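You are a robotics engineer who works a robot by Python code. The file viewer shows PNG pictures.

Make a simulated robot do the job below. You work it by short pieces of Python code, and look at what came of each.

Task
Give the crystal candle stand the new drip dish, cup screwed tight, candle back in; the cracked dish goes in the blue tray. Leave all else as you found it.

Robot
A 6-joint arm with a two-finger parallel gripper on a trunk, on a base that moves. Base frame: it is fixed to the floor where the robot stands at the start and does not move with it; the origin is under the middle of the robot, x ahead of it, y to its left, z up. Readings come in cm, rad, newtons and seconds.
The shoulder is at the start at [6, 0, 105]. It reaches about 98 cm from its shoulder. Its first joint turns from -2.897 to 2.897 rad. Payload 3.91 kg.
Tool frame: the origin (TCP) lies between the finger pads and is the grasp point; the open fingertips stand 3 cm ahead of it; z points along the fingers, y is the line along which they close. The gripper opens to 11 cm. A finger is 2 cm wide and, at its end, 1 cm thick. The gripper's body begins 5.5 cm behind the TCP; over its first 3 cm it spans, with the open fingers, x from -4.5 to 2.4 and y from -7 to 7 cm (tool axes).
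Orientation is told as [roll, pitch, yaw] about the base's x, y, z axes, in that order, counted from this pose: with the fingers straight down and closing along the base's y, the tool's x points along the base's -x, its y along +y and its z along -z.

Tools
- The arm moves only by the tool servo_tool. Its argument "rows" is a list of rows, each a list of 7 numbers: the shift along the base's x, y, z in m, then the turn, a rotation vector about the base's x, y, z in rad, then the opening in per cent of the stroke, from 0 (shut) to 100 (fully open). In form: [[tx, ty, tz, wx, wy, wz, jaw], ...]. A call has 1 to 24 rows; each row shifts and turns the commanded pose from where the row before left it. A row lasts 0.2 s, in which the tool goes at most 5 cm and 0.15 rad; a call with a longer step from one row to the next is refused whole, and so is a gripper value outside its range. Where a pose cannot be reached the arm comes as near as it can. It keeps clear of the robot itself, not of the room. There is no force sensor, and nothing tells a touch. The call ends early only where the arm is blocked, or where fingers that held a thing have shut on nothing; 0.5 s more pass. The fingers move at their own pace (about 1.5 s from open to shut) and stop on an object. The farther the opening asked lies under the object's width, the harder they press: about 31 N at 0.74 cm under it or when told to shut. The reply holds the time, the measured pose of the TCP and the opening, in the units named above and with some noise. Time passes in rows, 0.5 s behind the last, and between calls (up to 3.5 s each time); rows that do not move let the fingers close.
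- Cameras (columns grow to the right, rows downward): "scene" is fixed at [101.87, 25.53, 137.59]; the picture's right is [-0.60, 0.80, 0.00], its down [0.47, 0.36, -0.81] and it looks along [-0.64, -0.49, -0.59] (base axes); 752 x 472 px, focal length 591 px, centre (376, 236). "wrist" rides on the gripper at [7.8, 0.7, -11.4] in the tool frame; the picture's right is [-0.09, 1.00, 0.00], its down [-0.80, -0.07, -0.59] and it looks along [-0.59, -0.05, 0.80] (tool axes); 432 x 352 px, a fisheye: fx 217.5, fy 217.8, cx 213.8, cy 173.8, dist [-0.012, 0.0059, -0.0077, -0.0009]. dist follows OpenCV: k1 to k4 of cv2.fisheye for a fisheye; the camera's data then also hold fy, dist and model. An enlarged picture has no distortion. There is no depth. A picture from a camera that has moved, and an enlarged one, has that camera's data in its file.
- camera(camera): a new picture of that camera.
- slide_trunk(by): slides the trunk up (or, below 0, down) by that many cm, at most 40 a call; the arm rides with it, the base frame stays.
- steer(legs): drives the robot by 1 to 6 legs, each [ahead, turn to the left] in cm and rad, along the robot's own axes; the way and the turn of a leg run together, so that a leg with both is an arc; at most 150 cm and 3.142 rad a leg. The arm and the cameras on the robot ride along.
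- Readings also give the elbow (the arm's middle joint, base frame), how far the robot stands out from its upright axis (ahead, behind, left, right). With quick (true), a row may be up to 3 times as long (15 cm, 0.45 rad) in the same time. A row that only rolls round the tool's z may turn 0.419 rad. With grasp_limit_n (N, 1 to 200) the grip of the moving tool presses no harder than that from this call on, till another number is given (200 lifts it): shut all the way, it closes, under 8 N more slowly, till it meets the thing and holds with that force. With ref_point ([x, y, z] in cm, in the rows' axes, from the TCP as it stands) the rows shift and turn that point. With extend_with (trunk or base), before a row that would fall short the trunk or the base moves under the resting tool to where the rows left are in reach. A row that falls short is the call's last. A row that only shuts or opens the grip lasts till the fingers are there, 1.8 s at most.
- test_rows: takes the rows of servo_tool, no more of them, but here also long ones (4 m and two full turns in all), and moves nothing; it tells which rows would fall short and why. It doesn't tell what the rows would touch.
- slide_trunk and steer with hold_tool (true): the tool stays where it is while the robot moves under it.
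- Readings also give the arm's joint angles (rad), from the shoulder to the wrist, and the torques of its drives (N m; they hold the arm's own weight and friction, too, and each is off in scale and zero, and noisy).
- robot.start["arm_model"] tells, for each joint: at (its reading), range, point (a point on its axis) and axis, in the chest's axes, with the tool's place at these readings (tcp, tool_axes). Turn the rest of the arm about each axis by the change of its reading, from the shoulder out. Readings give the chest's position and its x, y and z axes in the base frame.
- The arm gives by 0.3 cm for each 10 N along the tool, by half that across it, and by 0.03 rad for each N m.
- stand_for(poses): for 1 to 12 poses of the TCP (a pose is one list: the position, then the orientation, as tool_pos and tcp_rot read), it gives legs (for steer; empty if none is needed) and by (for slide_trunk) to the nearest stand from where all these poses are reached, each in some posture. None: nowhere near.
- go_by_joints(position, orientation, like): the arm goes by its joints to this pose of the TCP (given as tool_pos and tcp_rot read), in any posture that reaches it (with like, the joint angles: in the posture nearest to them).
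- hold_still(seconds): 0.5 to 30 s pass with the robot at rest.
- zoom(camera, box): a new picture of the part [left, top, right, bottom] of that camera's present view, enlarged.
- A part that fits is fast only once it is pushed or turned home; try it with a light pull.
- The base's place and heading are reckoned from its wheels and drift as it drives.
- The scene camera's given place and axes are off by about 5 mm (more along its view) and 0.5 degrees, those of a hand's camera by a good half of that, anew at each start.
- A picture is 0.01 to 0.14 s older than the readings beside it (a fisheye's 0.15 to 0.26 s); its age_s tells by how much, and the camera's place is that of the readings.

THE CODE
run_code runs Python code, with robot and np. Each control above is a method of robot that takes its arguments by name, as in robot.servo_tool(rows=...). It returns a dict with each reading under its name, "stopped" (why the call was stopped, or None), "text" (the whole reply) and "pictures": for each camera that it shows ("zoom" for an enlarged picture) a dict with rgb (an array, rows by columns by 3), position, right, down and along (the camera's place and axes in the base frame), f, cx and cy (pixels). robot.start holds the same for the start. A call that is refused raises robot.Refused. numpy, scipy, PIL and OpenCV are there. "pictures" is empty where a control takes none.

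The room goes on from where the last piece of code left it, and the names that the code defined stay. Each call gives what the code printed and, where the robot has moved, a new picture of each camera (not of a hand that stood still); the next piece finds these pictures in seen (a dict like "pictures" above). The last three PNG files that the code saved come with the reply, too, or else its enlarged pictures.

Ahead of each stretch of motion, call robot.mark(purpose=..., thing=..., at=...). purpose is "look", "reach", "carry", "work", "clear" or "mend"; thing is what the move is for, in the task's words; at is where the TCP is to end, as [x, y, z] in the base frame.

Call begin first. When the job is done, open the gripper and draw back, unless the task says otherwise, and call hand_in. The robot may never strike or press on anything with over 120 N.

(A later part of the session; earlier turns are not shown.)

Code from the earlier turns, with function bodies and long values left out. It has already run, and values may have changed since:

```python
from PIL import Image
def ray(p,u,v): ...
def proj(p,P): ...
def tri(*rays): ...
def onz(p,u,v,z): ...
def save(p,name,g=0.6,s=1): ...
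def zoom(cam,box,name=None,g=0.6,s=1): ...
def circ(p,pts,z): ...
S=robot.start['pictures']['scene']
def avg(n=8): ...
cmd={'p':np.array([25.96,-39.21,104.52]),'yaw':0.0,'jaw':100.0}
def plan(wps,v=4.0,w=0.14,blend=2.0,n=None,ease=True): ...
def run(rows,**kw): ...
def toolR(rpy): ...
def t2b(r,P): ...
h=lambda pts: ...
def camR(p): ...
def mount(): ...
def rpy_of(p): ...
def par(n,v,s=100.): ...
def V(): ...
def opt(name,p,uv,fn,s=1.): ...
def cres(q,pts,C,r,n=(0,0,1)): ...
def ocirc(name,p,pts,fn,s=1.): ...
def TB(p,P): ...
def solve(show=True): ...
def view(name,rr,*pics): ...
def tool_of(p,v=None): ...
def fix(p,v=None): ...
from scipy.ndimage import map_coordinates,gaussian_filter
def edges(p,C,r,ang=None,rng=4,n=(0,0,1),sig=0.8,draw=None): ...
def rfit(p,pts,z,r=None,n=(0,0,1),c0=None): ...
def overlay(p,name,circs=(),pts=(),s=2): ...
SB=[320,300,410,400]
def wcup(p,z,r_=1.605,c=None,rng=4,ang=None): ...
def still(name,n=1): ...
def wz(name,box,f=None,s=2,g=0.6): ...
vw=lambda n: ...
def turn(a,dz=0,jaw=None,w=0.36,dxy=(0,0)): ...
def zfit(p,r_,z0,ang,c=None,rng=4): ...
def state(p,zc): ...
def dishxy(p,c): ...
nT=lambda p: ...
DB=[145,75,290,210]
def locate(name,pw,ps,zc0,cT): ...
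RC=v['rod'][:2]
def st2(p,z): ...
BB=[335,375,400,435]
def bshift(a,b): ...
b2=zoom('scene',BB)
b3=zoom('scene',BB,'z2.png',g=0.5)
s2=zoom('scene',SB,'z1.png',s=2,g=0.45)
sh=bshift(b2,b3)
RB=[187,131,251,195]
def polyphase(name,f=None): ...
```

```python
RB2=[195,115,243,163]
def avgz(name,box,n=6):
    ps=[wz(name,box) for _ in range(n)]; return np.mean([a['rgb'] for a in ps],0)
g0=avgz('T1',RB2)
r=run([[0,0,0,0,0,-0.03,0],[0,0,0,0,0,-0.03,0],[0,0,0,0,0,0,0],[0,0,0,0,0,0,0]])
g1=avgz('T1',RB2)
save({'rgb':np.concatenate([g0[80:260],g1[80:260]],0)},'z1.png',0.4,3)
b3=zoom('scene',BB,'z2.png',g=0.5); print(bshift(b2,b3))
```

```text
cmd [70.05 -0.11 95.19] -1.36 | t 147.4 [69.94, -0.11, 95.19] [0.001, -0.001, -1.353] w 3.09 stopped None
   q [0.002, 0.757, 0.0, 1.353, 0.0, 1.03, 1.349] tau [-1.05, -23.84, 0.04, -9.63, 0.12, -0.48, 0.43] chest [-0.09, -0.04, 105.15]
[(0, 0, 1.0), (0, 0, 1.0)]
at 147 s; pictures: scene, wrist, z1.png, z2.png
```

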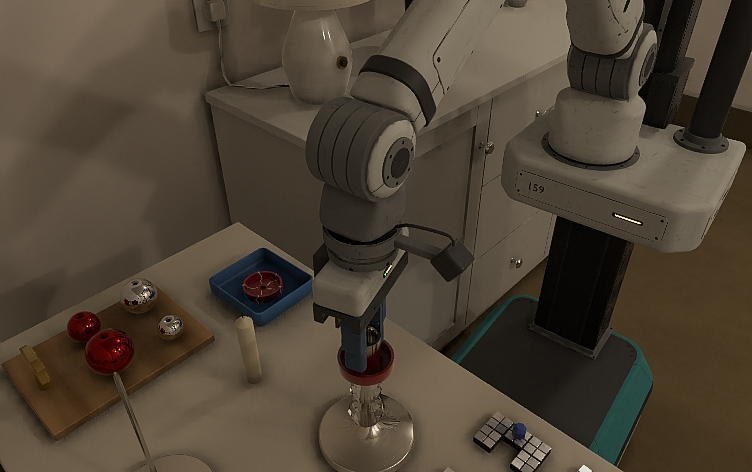

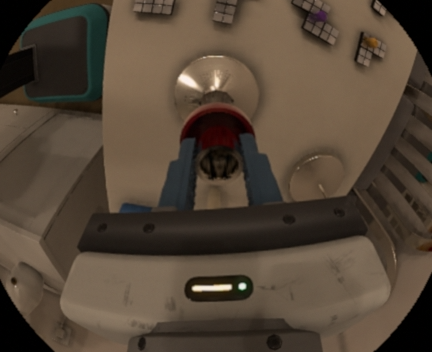

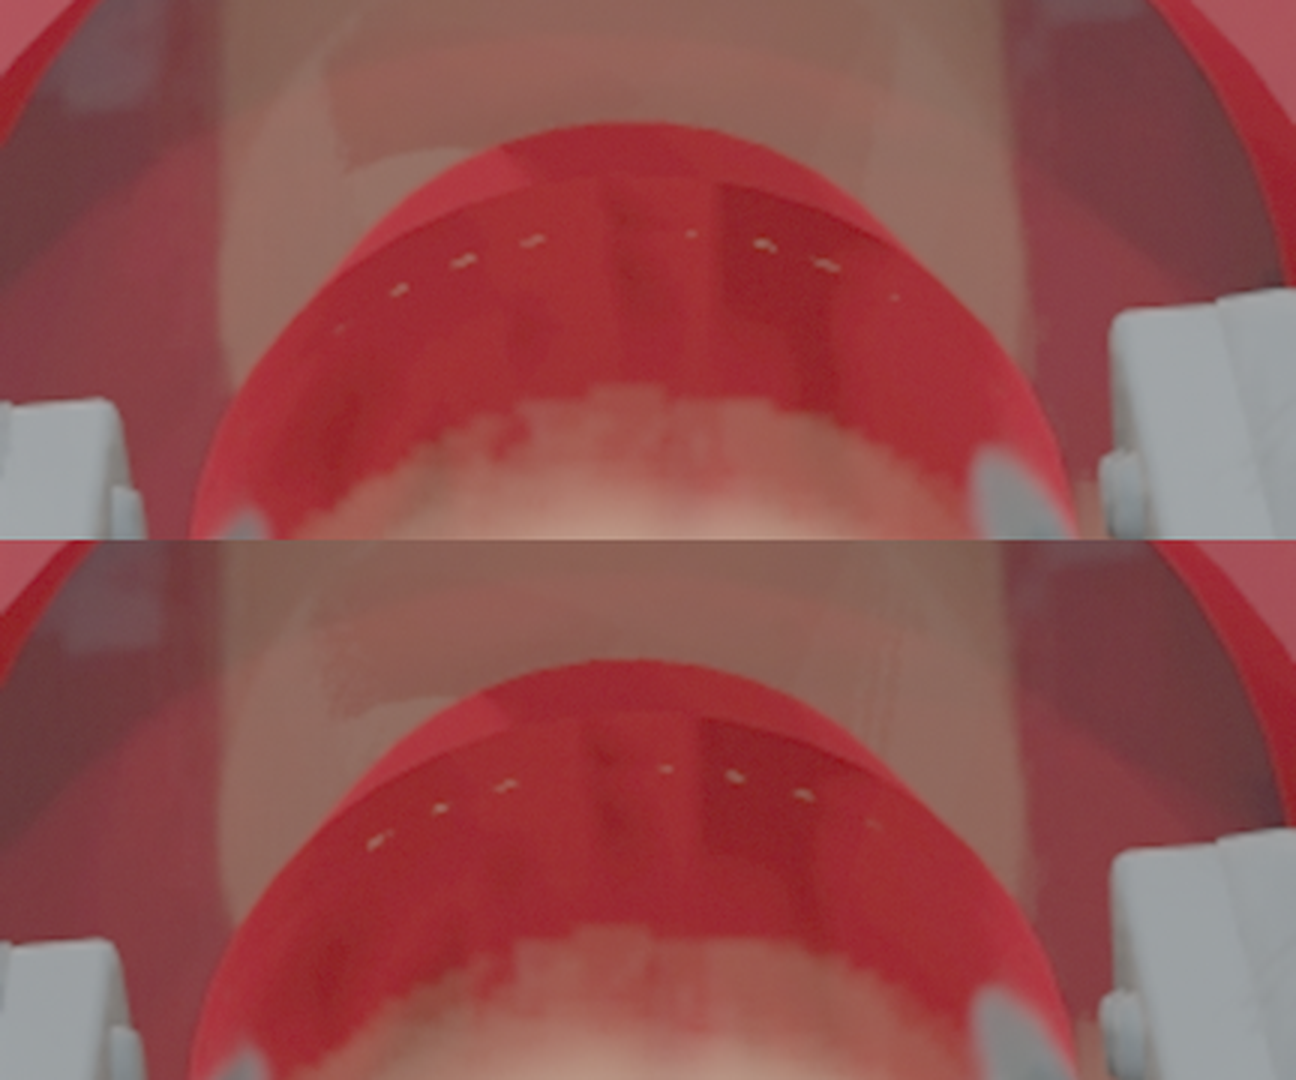

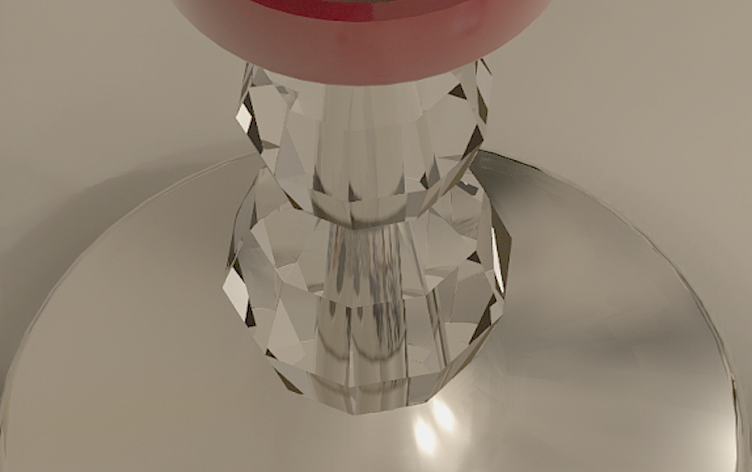

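```python
robot.mark(purpose='clear',thing='cup',at=[70,-0.1,99])
r=run([[0,0,0,0,0,0,40],[0,0,0.012,0,0,0,43],[0,0,0.025,0,0,0,45]])
f1=zoom('scene',SB,'z3.png',s=2,g=0.45); print(st2(f1,94.9))
robot.mark(purpose='reach',thing='candle',at=[71.85,-16.92,86.55])
r=run(plan([([70.2,-1.5,99.6],None,5),([71.95,-17,99],None,5),([71.95,-17,93.6],None,5)],v=3.5,blend=[0.7,4]))
rr=still('K1')
K1_w=wz('K1',DB,'z2.png'); KB=[200,280,300,395]; K1_s=zoom('scene',KB,'z1.png',s=2,g=0.5)
```

```text
cmd [70.05 -0.11 98.89] -1.36 | t 148.7 [70.0, -0.2, 98.99] [0.001, -0.001, -1.36] w 4.94 stopped None
   q [0.002, 0.721, 0.0, 1.314, 0.0, 1.107, 1.358] tau [-1.07, -23.58, 0.06, -10.19, -0.11, -0.15, 0.11] chest [-0.07, -0.04, 105.15]
('cup', (array([ 0.028, 94.91 ]), 14, 23), 'dish', (array([ 0.049, 90.667]), 20, 20))
cmd [ 71.95 -17.    93.6 ] -1.36 | t 150.8 [71.77, -17.06, 93.54] [0.001, -0.001, -1.36] w 4.94 stopped None
   q [0.253, 0.883, 0.0, 1.159, 0.0, 1.098, 1.107] tau [-1.53, -25.44, 0.0, -9.89, -0.14, -0.12, 0.13] chest [-0.09, -0.04, 105.15]
still 151.3 [ 71.78 -17.04  93.53] [ 0.001 -0.001 -1.36 ] 4.94 [-1.09, -26.4, 0.08, -9.83, -0.1, -0.2, 0.12]
at 151 s; pictures: scene, wrist, z3.png, z2.png, z1.png
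```

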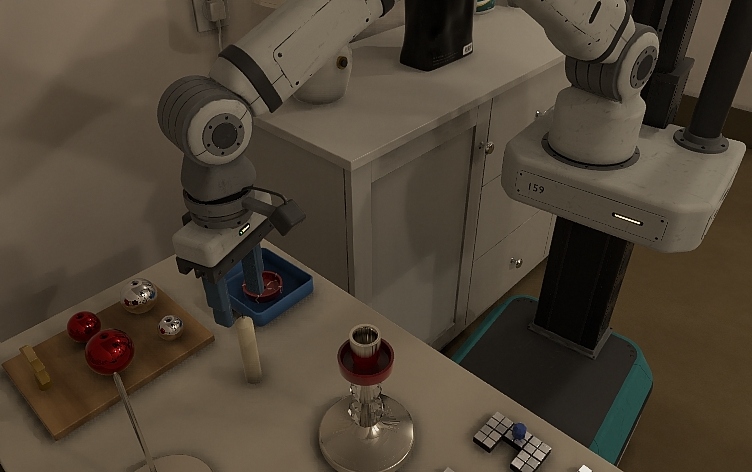

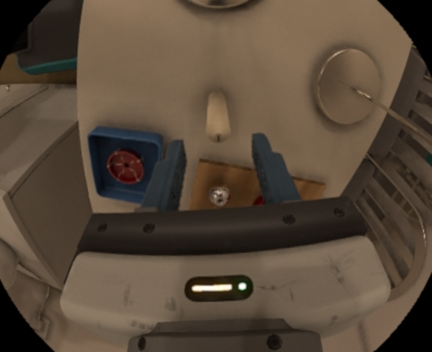

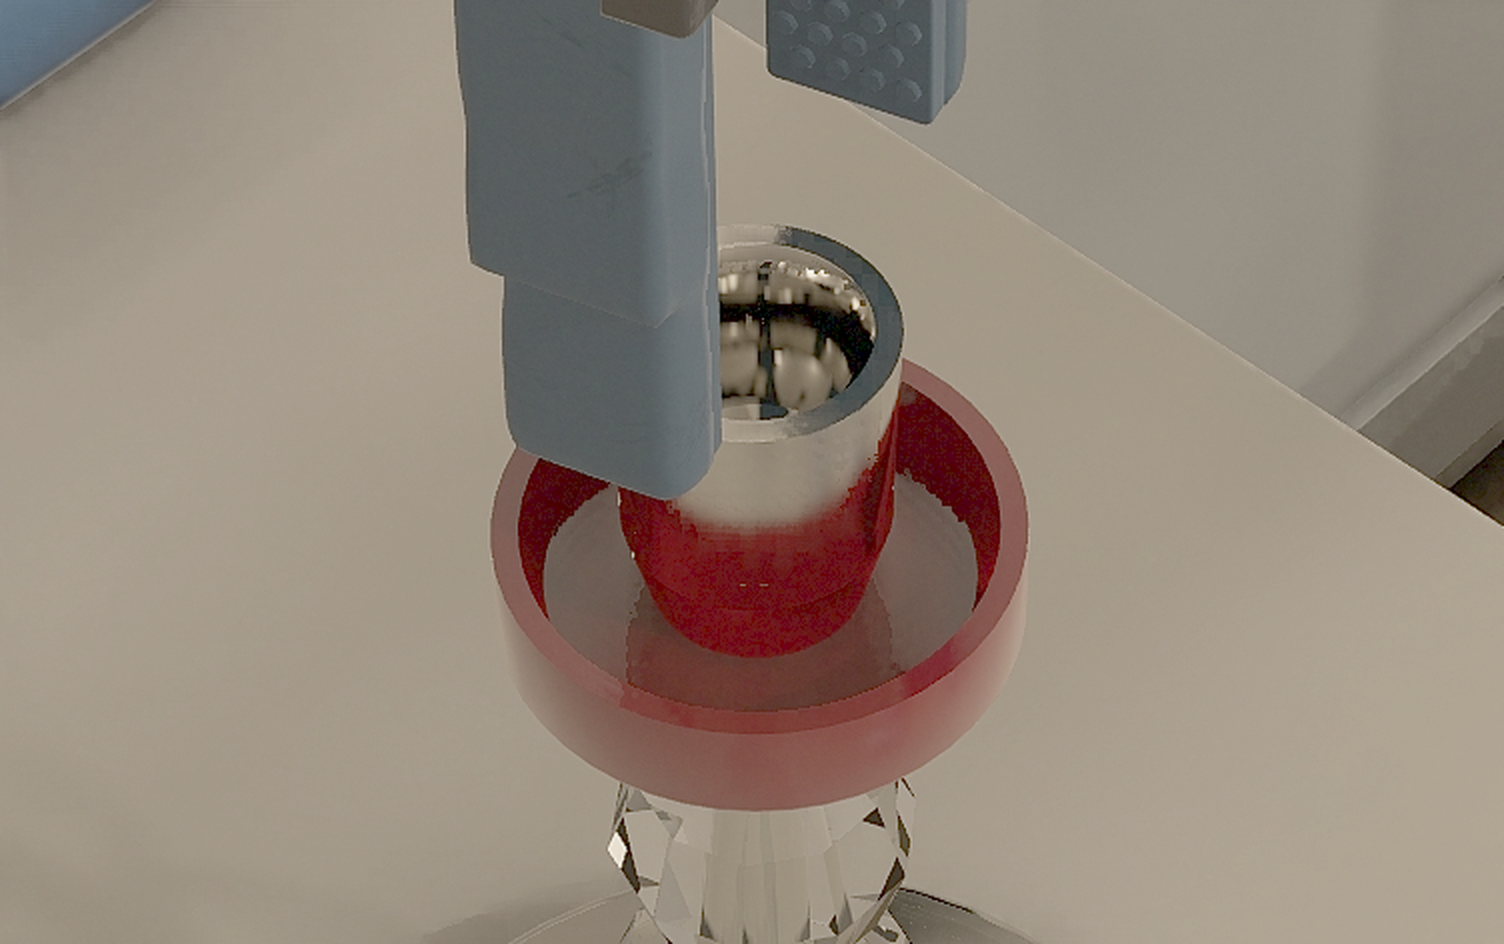

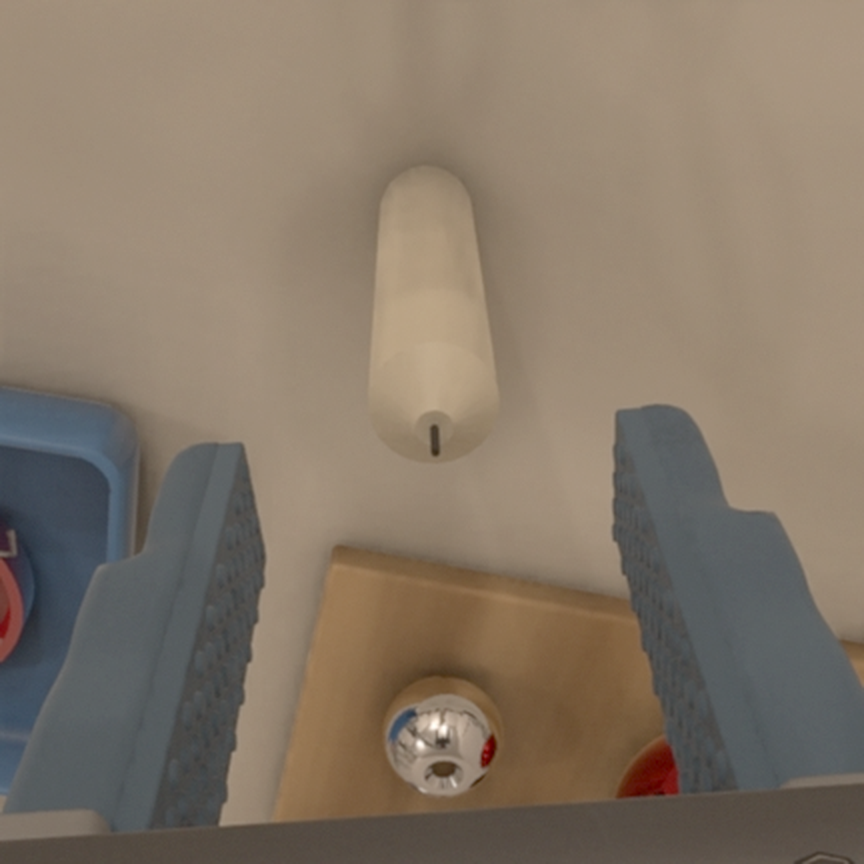

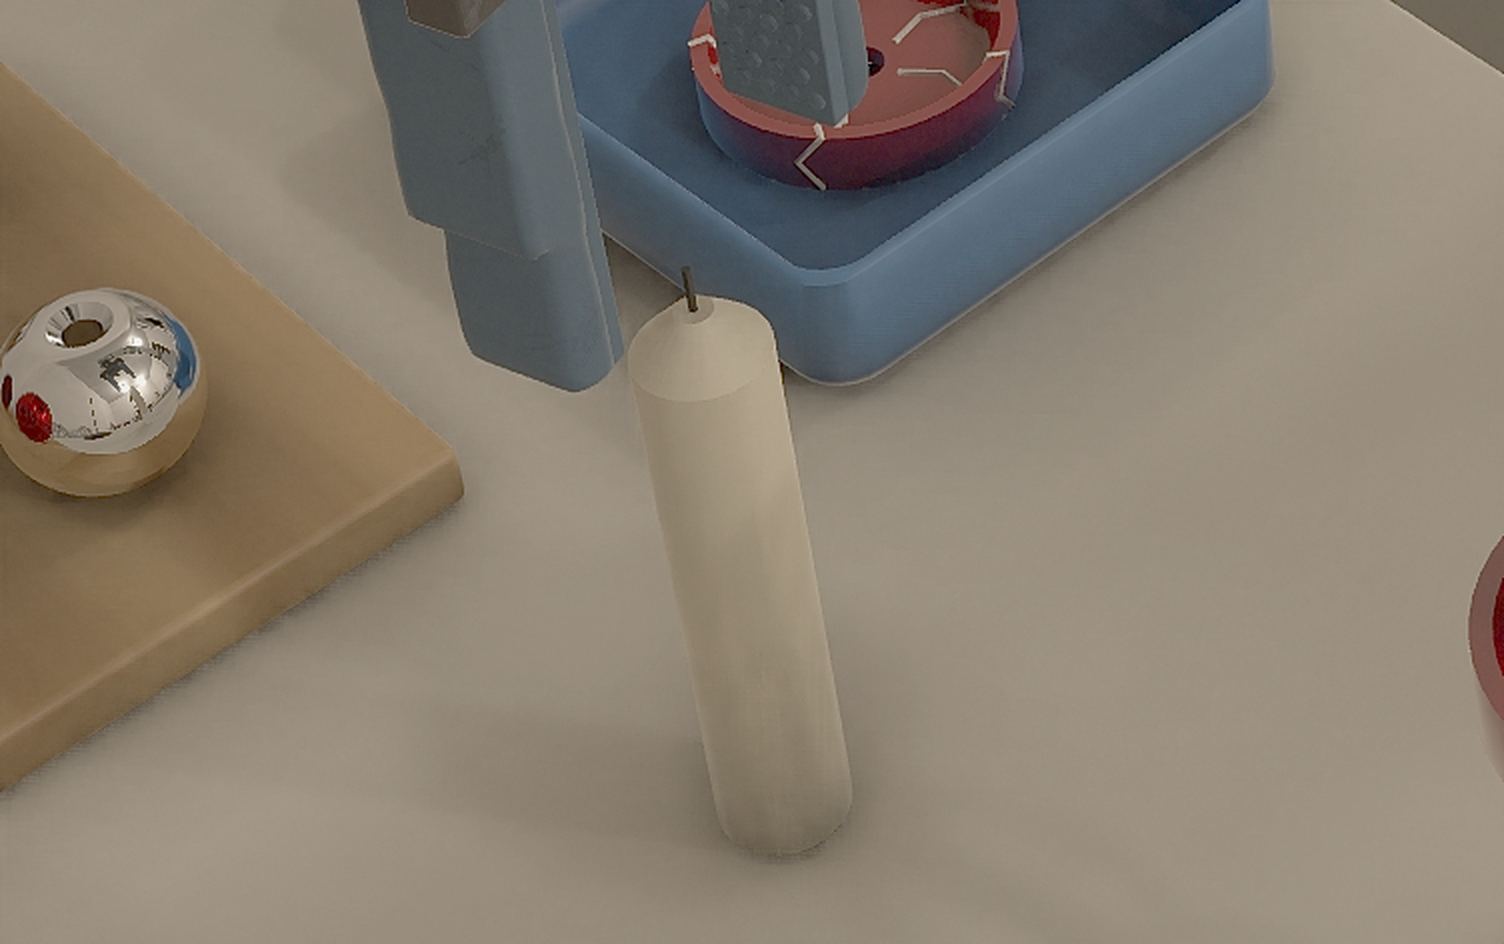

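```python
P,e=tri(ray(fix(K1_w),434.5/2,428/2),ray(fix(K1_s),694/2,310/2)); print(P,e); d=P[:2]-rr['tool_pos'][:2]; print(d)
t=cmd['p'][:2]+0.7*d
r=run(plan([([*t,91.5],None,4.4),([*t,86.6],None,3.5)],v=2.5)+[[0,0,0,0,0,0,3.5/11*100]]*2)
view('K2',r); K2_w=wz('K2',DB,'z2.png'); K2_s=zoom('scene',KB,'z1.png',s=2,g=0.5)
print('centred wick px',2*proj(fix(K2_w),[*r['tool_pos'][:2],P[2]]))
```

```text
[ 71.832 -17.061  88.828] [0.0047015102726299714, 0.004701510272641107]
[ 0.052 -0.021]
cmd [ 71.987 -17.015  86.6  ] -1.36 | t 152.7 [71.72, -16.95, 86.51] [-0.001, 0.001, -1.36] w 3.59 stopped None
   q [0.251, 0.97, 0.0, 1.19, 0.0, 0.983, 1.108] tau [-0.85, -27.11, -0.01, -9.32, -0.1, -0.28, 0.11] chest [-0.08, -0.04, 105.15]
centred wick px [[442.108 728.24 ]]
at 153 s; pictures: scene, wrist, z2.png, z1.png
```

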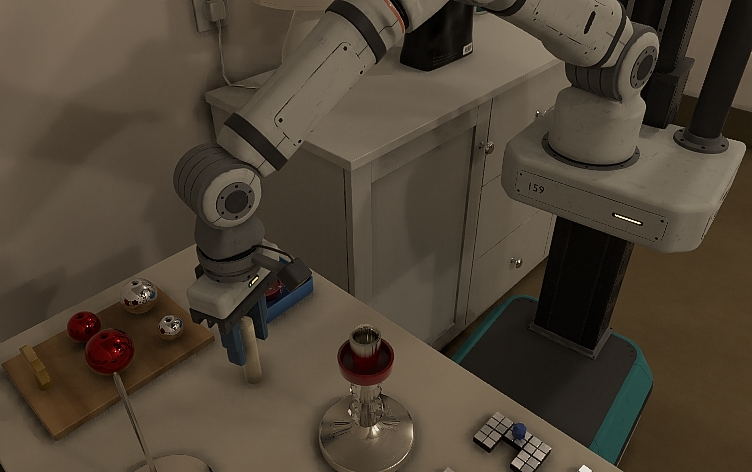

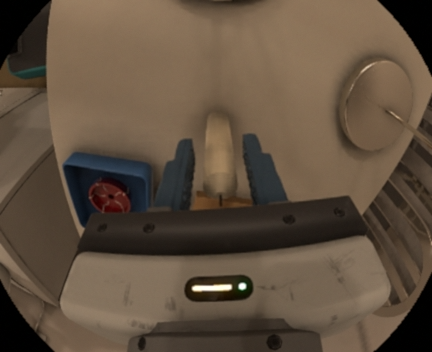

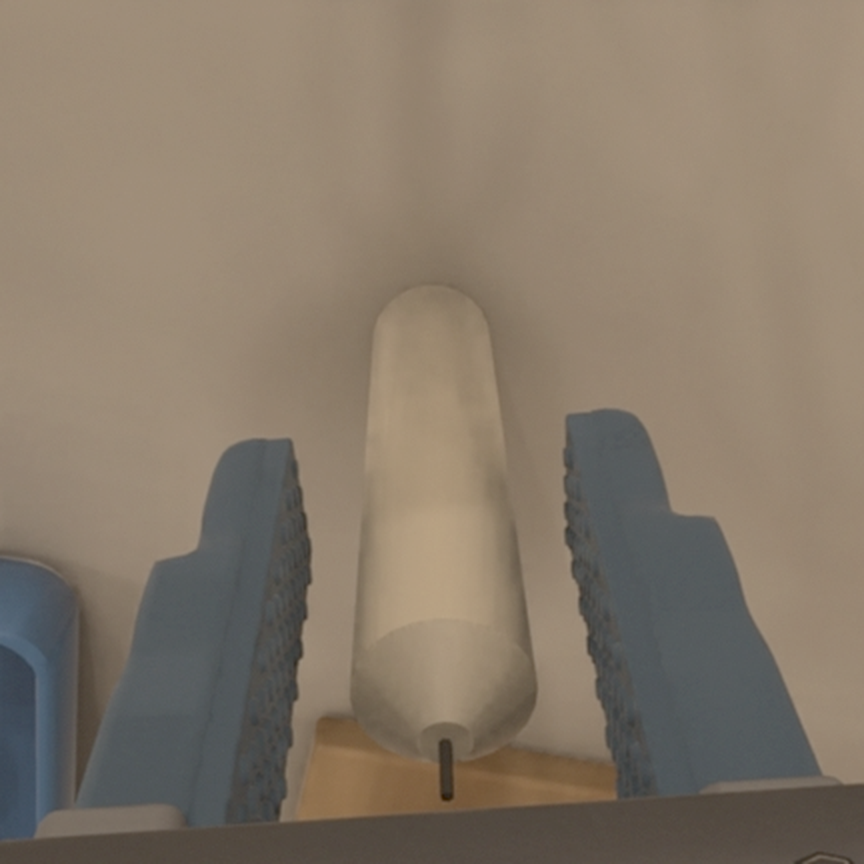

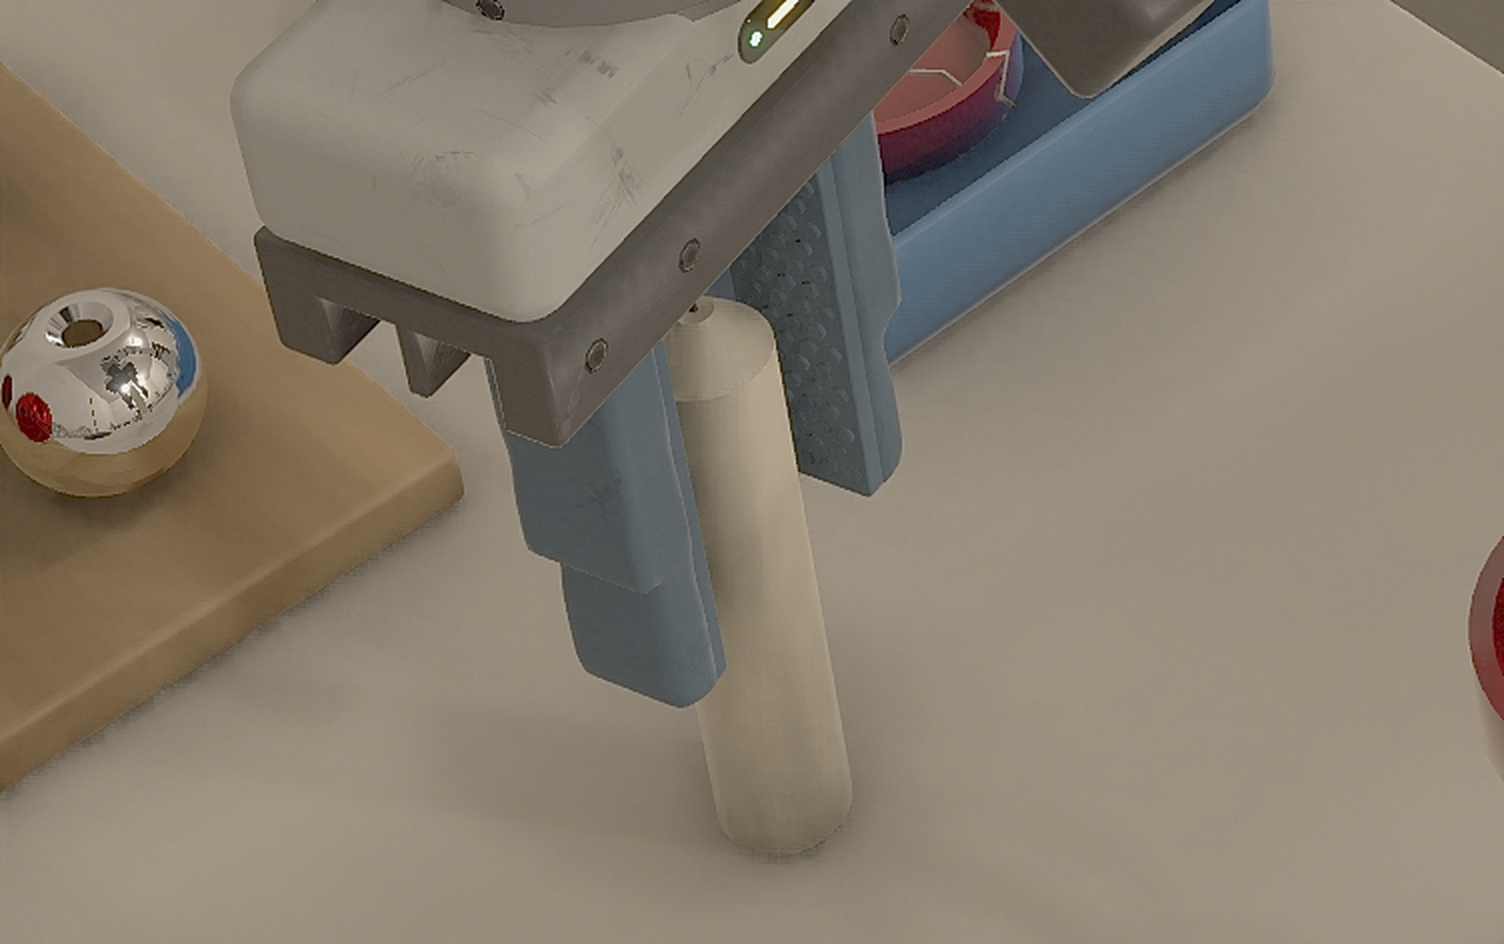

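```python
r=run([[0.0002,-0.0006,0,0,0,0,28],[0,0,0,0,0,0,0],[0,0,0,0,0,0,0]],grasp_limit_n=15)
assert 1.7<r['width']<2.3
robot.mark(purpose='carry',thing='candle',at=[69.95,-0.03,101.05])
x,y,z=cmd['p']
r=run(plan([([x,y,92],None,None),([x-0.3,y+2.5,106],None,None),([70.06,-0.03,106],None,None),([70.06,-0.03,103.9],None,None)],v=3.6,blend=[2,6,2]))
rr=still('K3'); K3_w=wz('K3',DB,'z2.png'); K3_s=zoom('scene',[320,280,410,380],'z1.png',s=2,g=0.5)
```

```text
cmd [ 72.007 -17.075  86.6  ] -1.36 | t 154.3 [71.92, -16.79, 86.56] [-0.004, -0.001, -1.36] w 2.05 stopped None
   q [0.251, 0.974, 0.0, 1.185, 0.0, 0.986, 1.11] tau [-1.19, -26.66, 0.09, -9.38, -0.01, -0.21, 0.1] chest [-0.08, -0.04, 105.15]
cmd [ 70.06  -0.03 103.9 ] -1.36 | t 157.3 [70.0, 0.06, 103.86] [-0.004, 0.001, -1.362] w 2.05 stopped None
   q [-0.002, 0.679, 0.0, 1.251, 0.002, 1.215, 1.363] tau [-0.83, -24.08, 0.06, -10.31, -0.12, -0.24, 0.08] chest [-0.08, -0.04, 105.15]
still 157.8 [ 70.01   0.05 103.88] [-0.002  0.001 -1.36 ] 2.05 [-1.12, -23.64, 0.03, -10.31, -0.11, -0.2, 0.11]
at 158 s; pictures: scene, wrist, z2.png, z1.png
```

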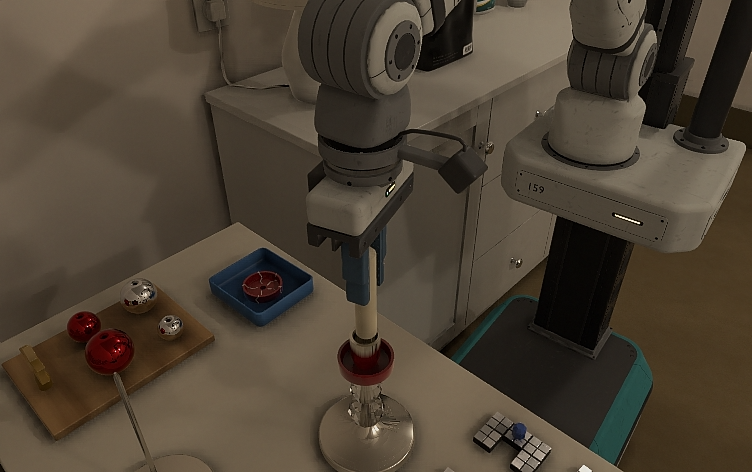

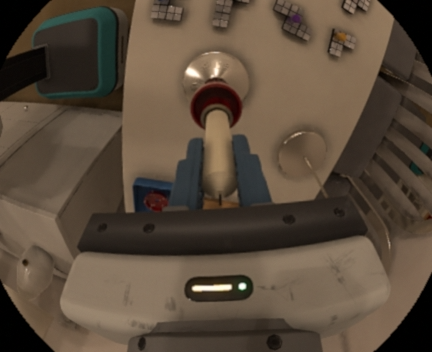

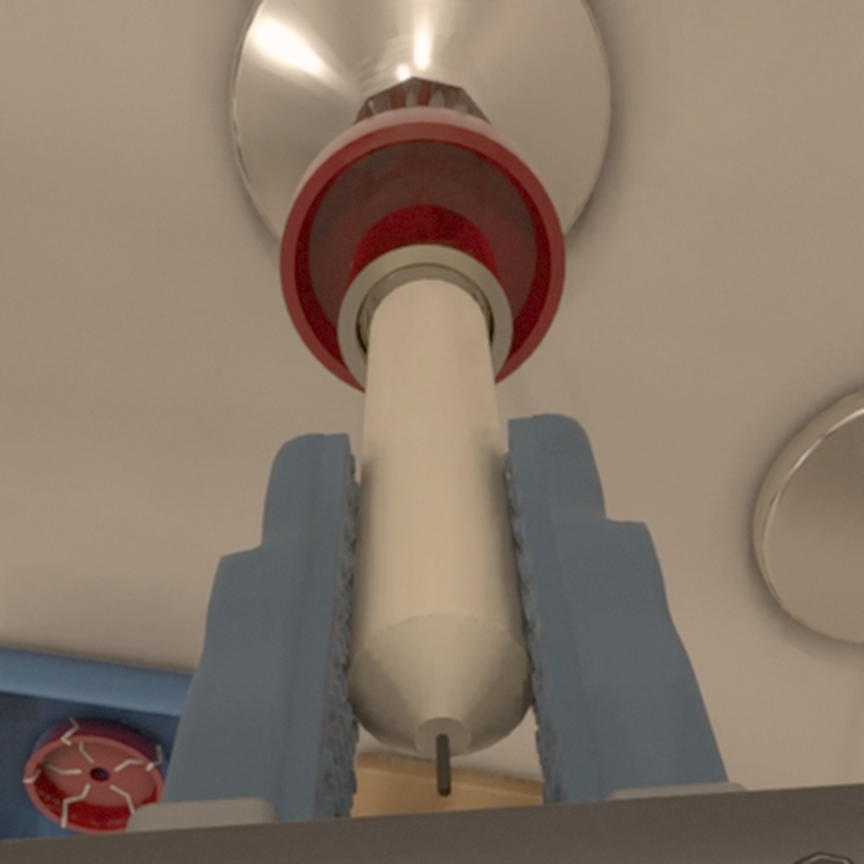

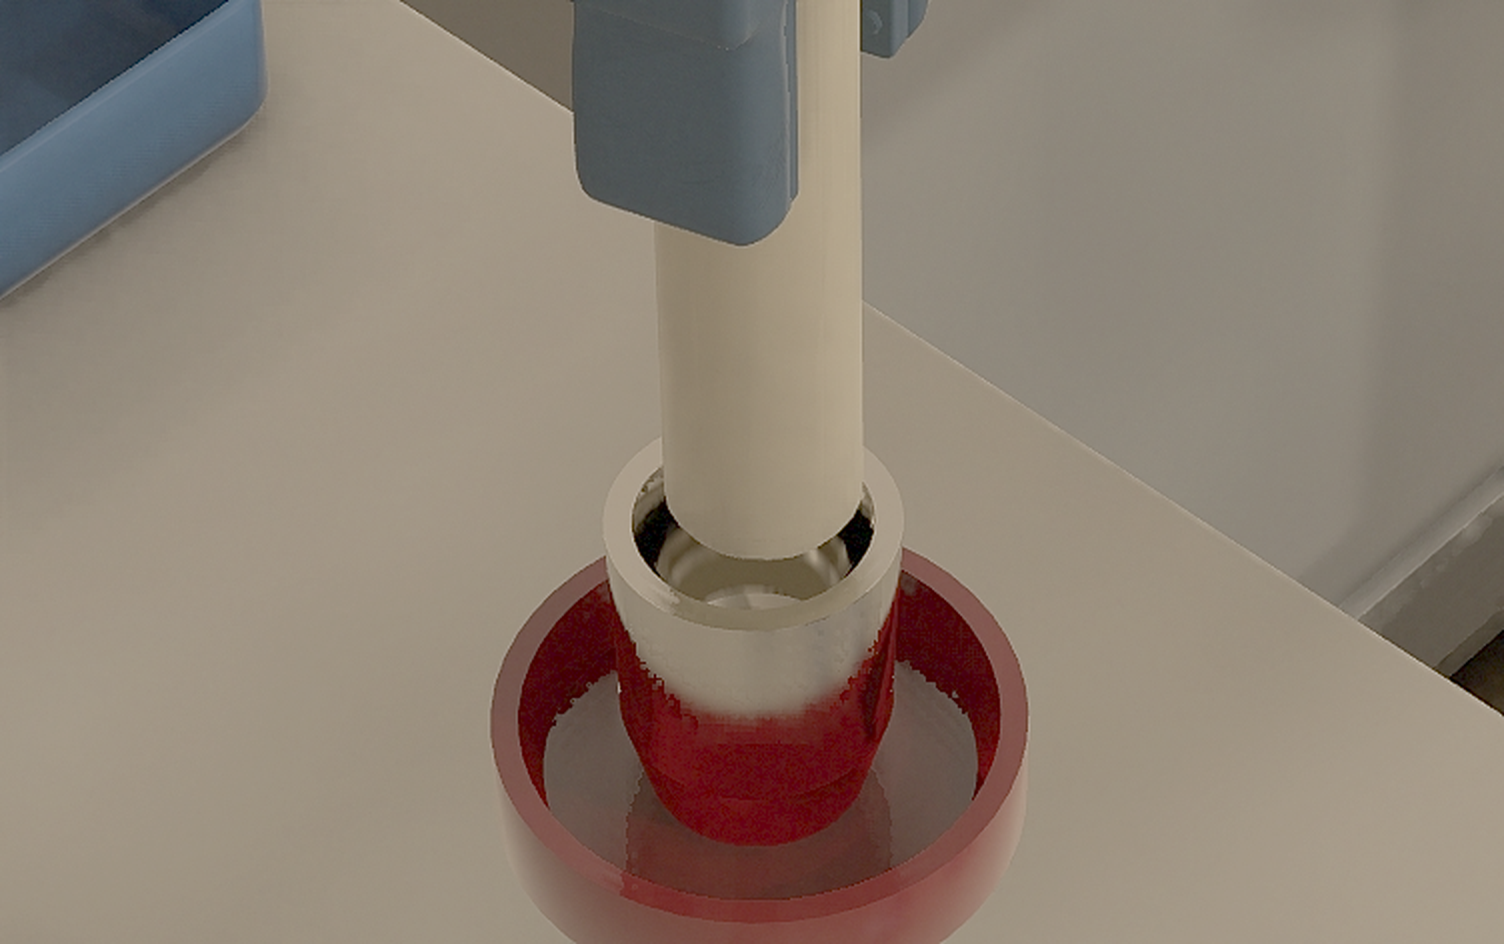

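```python
r=run([[-0.0003,-0.0013,-0.002,0,0,0,0]]+[[0,0,-dz,0,0,0,0] for dz in (0.003,0.005,0.006,0.006,0.004,0.002,0.001)])
K4_s=zoom('scene',[320,280,410,380],'z1.png',s=2,g=0.5); K4_w=zoom('wrist',DB,'z2.png',s=2)
```

```text
cmd [ 70.03  -0.16 101.  ] -1.36 | t 159.6 [70.02, -0.15, 101.01] [-0.004, 0.001, -1.36] w 2.05 stopped None
   q [0.0, 0.702, 0.0, 1.288, 0.0, 1.155, 1.36] tau [-0.77, -24.08, 0.08, -9.71, -0.08, -0.23, 0.09] chest [-0.06, -0.04, 105.15]
at 160 s; pictures: scene, wrist, z1.png, z2.png
```

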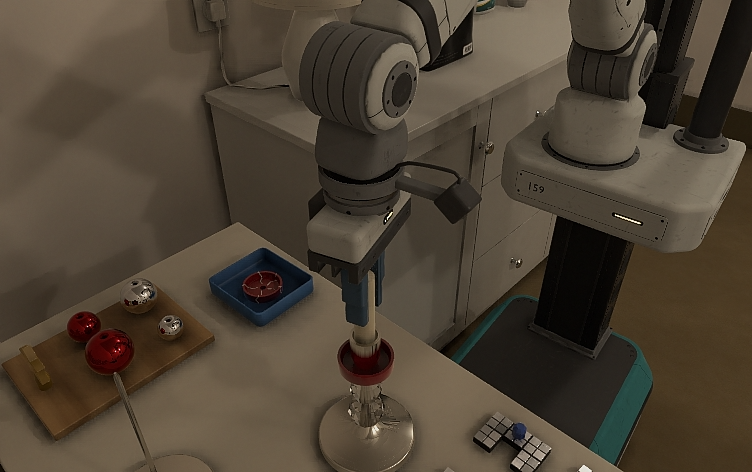

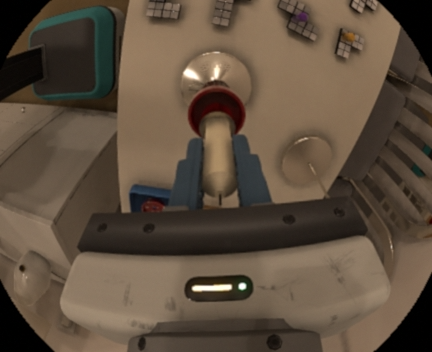

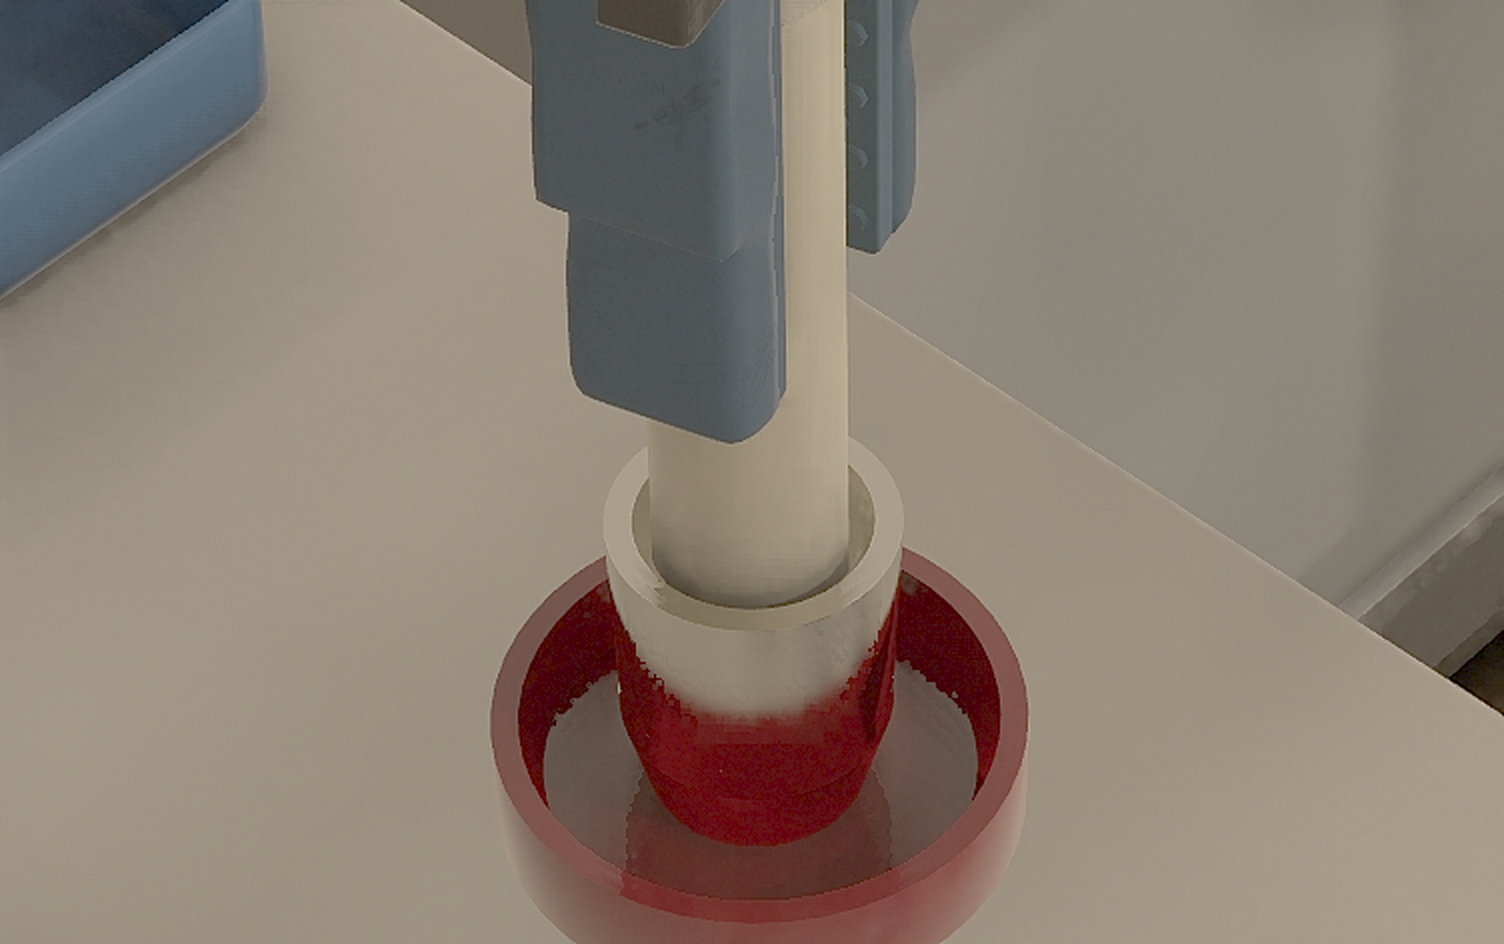

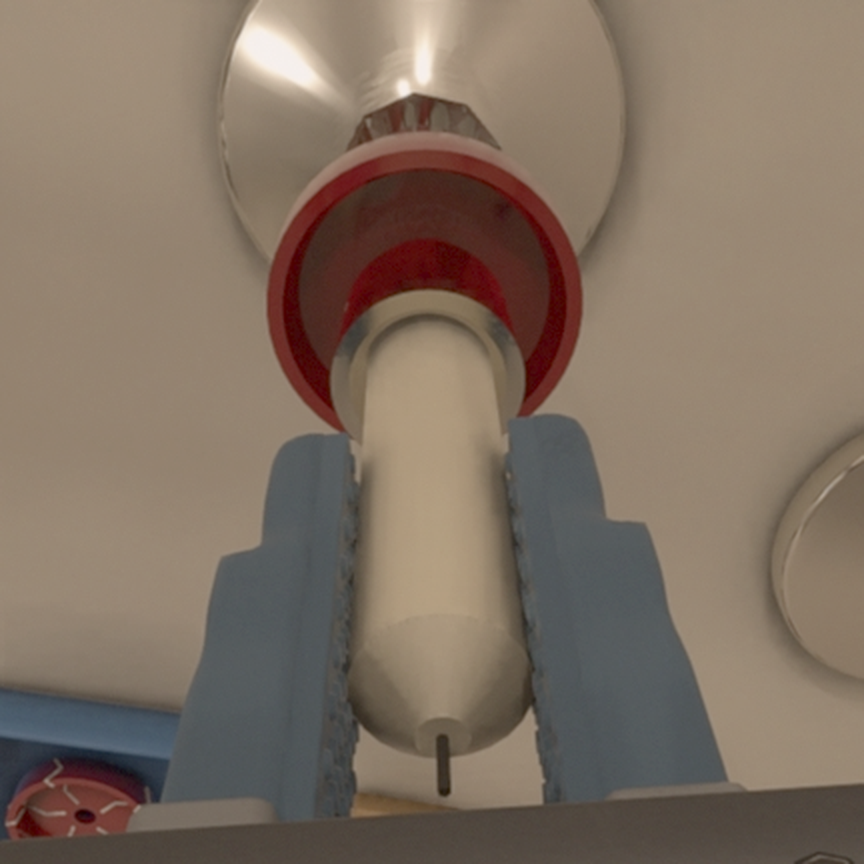

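```python
r=run([[0,0,-0.0015,0,0,0,0],[0,0,0,0,0,0,0]])
robot.mark(purpose='clear',thing='candle',at=[57,-8,114])
x,y,z=cmd['p']
r=run([[0,0,0,0,0,0,32],[0,0,0.005,0,0,0,45],[0,0,0.015,0,0,0,58],[0,0,0.03,0,0,0,70],[0,0,0.035,0,0,0,82],[-0.01,-0.005,0.03,0,0,0,94],[-0.028,-0.017,0.012,0,0,0,100],[-0.035,-0.022,0.004,0,0,0,100],[-0.03,-0.018,0,0,0,0,100],[-0.02,-0.012,0,0,0,0,100],[-0.008,-0.005,0,0,0,0,100]])
robot.hold_still(seconds=1.5)
e1_=zoom('scene',[310,255,420,360],'z1.png')
e2_=zoom('scene',[290,250,450,472],'z2.png',s=2)
now=robot.camera(camera='scene')['pictures']['scene']
df=np.abs(gaussian_filter(now['rgb'].astype(float),(1,1,0))-gaussian_filter(S['rgb'].astype(float),(1,1,0))).max(2)
Image.fromarray(np.clip(df*6,0,255).astype(np.uint8)).save('z3.png')
```

```text
cmd [ 70.03  -0.16 100.85] -1.36 | t 160.0 [70.0, -0.15, 101.0] [-0.002, -0.001, -1.36] w 2.05 stopped None
   q [0.0, 0.703, 0.0, 1.286, 0.0, 1.154, 1.36] tau [-1.11, -21.42, 0.05, -8.62, -0.12, -0.38, 0.12] chest [-0.12, -0.04, 105.16]
cmd [ 56.93  -8.06 113.95] -1.36 | t 163.1 [56.73, -8.08, 113.96] [0.0, -0.001, -1.361] w 10.95 stopped None
   q [0.157, 0.291, 0.0, 1.595, 0.002, 1.255, 1.203] tau [-1.69, -15.86, 0.04, -10.35, -0.18, -0.13, 0.16] chest [-0.09, -0.05, 105.15]
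at 165 s; pictures: scene, wrist, z1.png, z2.png, z3.png
```

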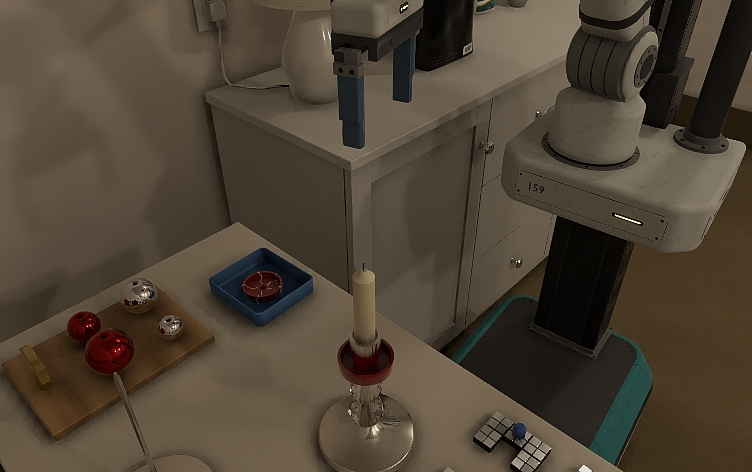

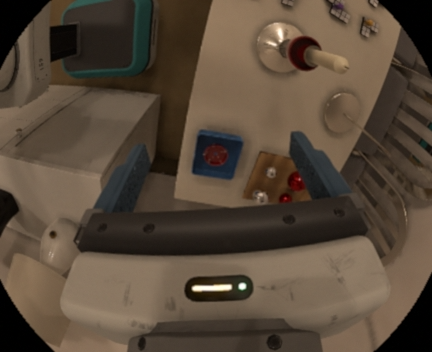

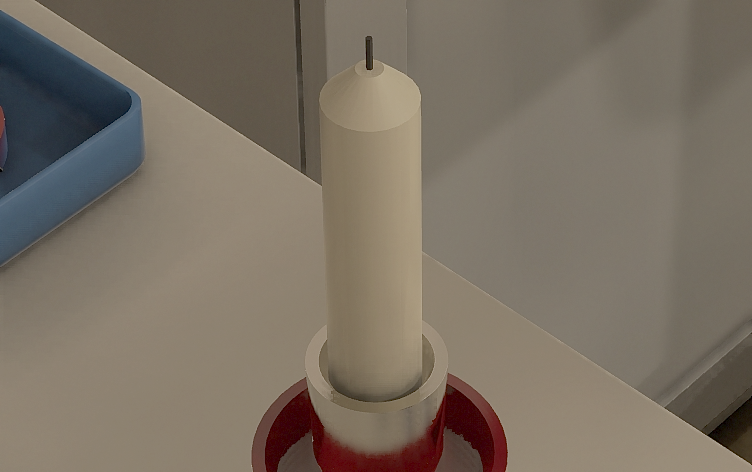

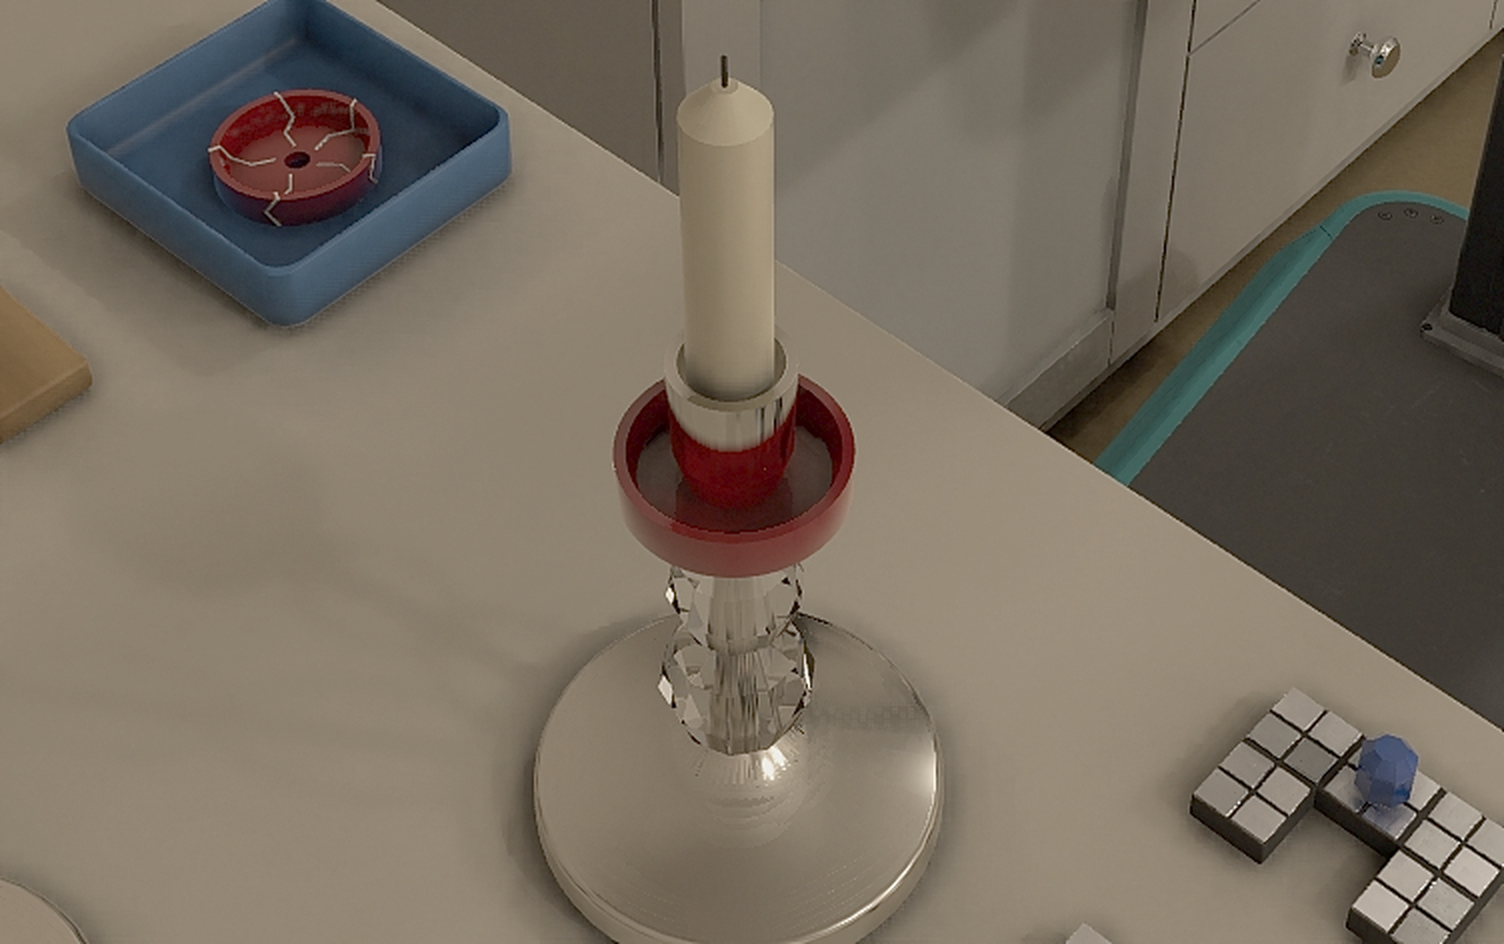

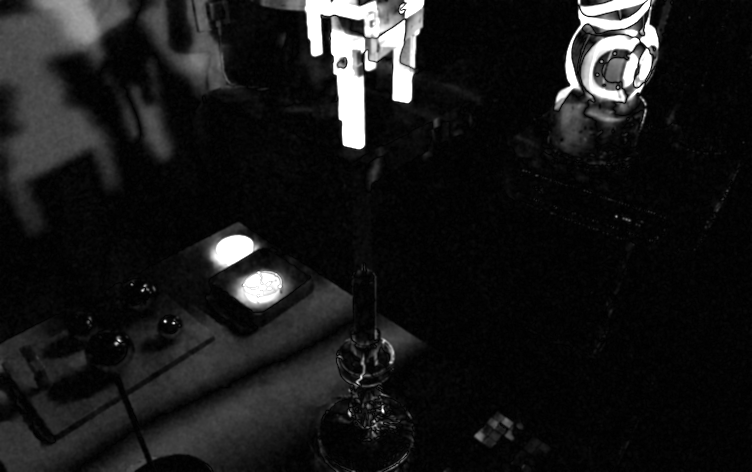

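Request:
hand_in()

```text
Handed in.
```

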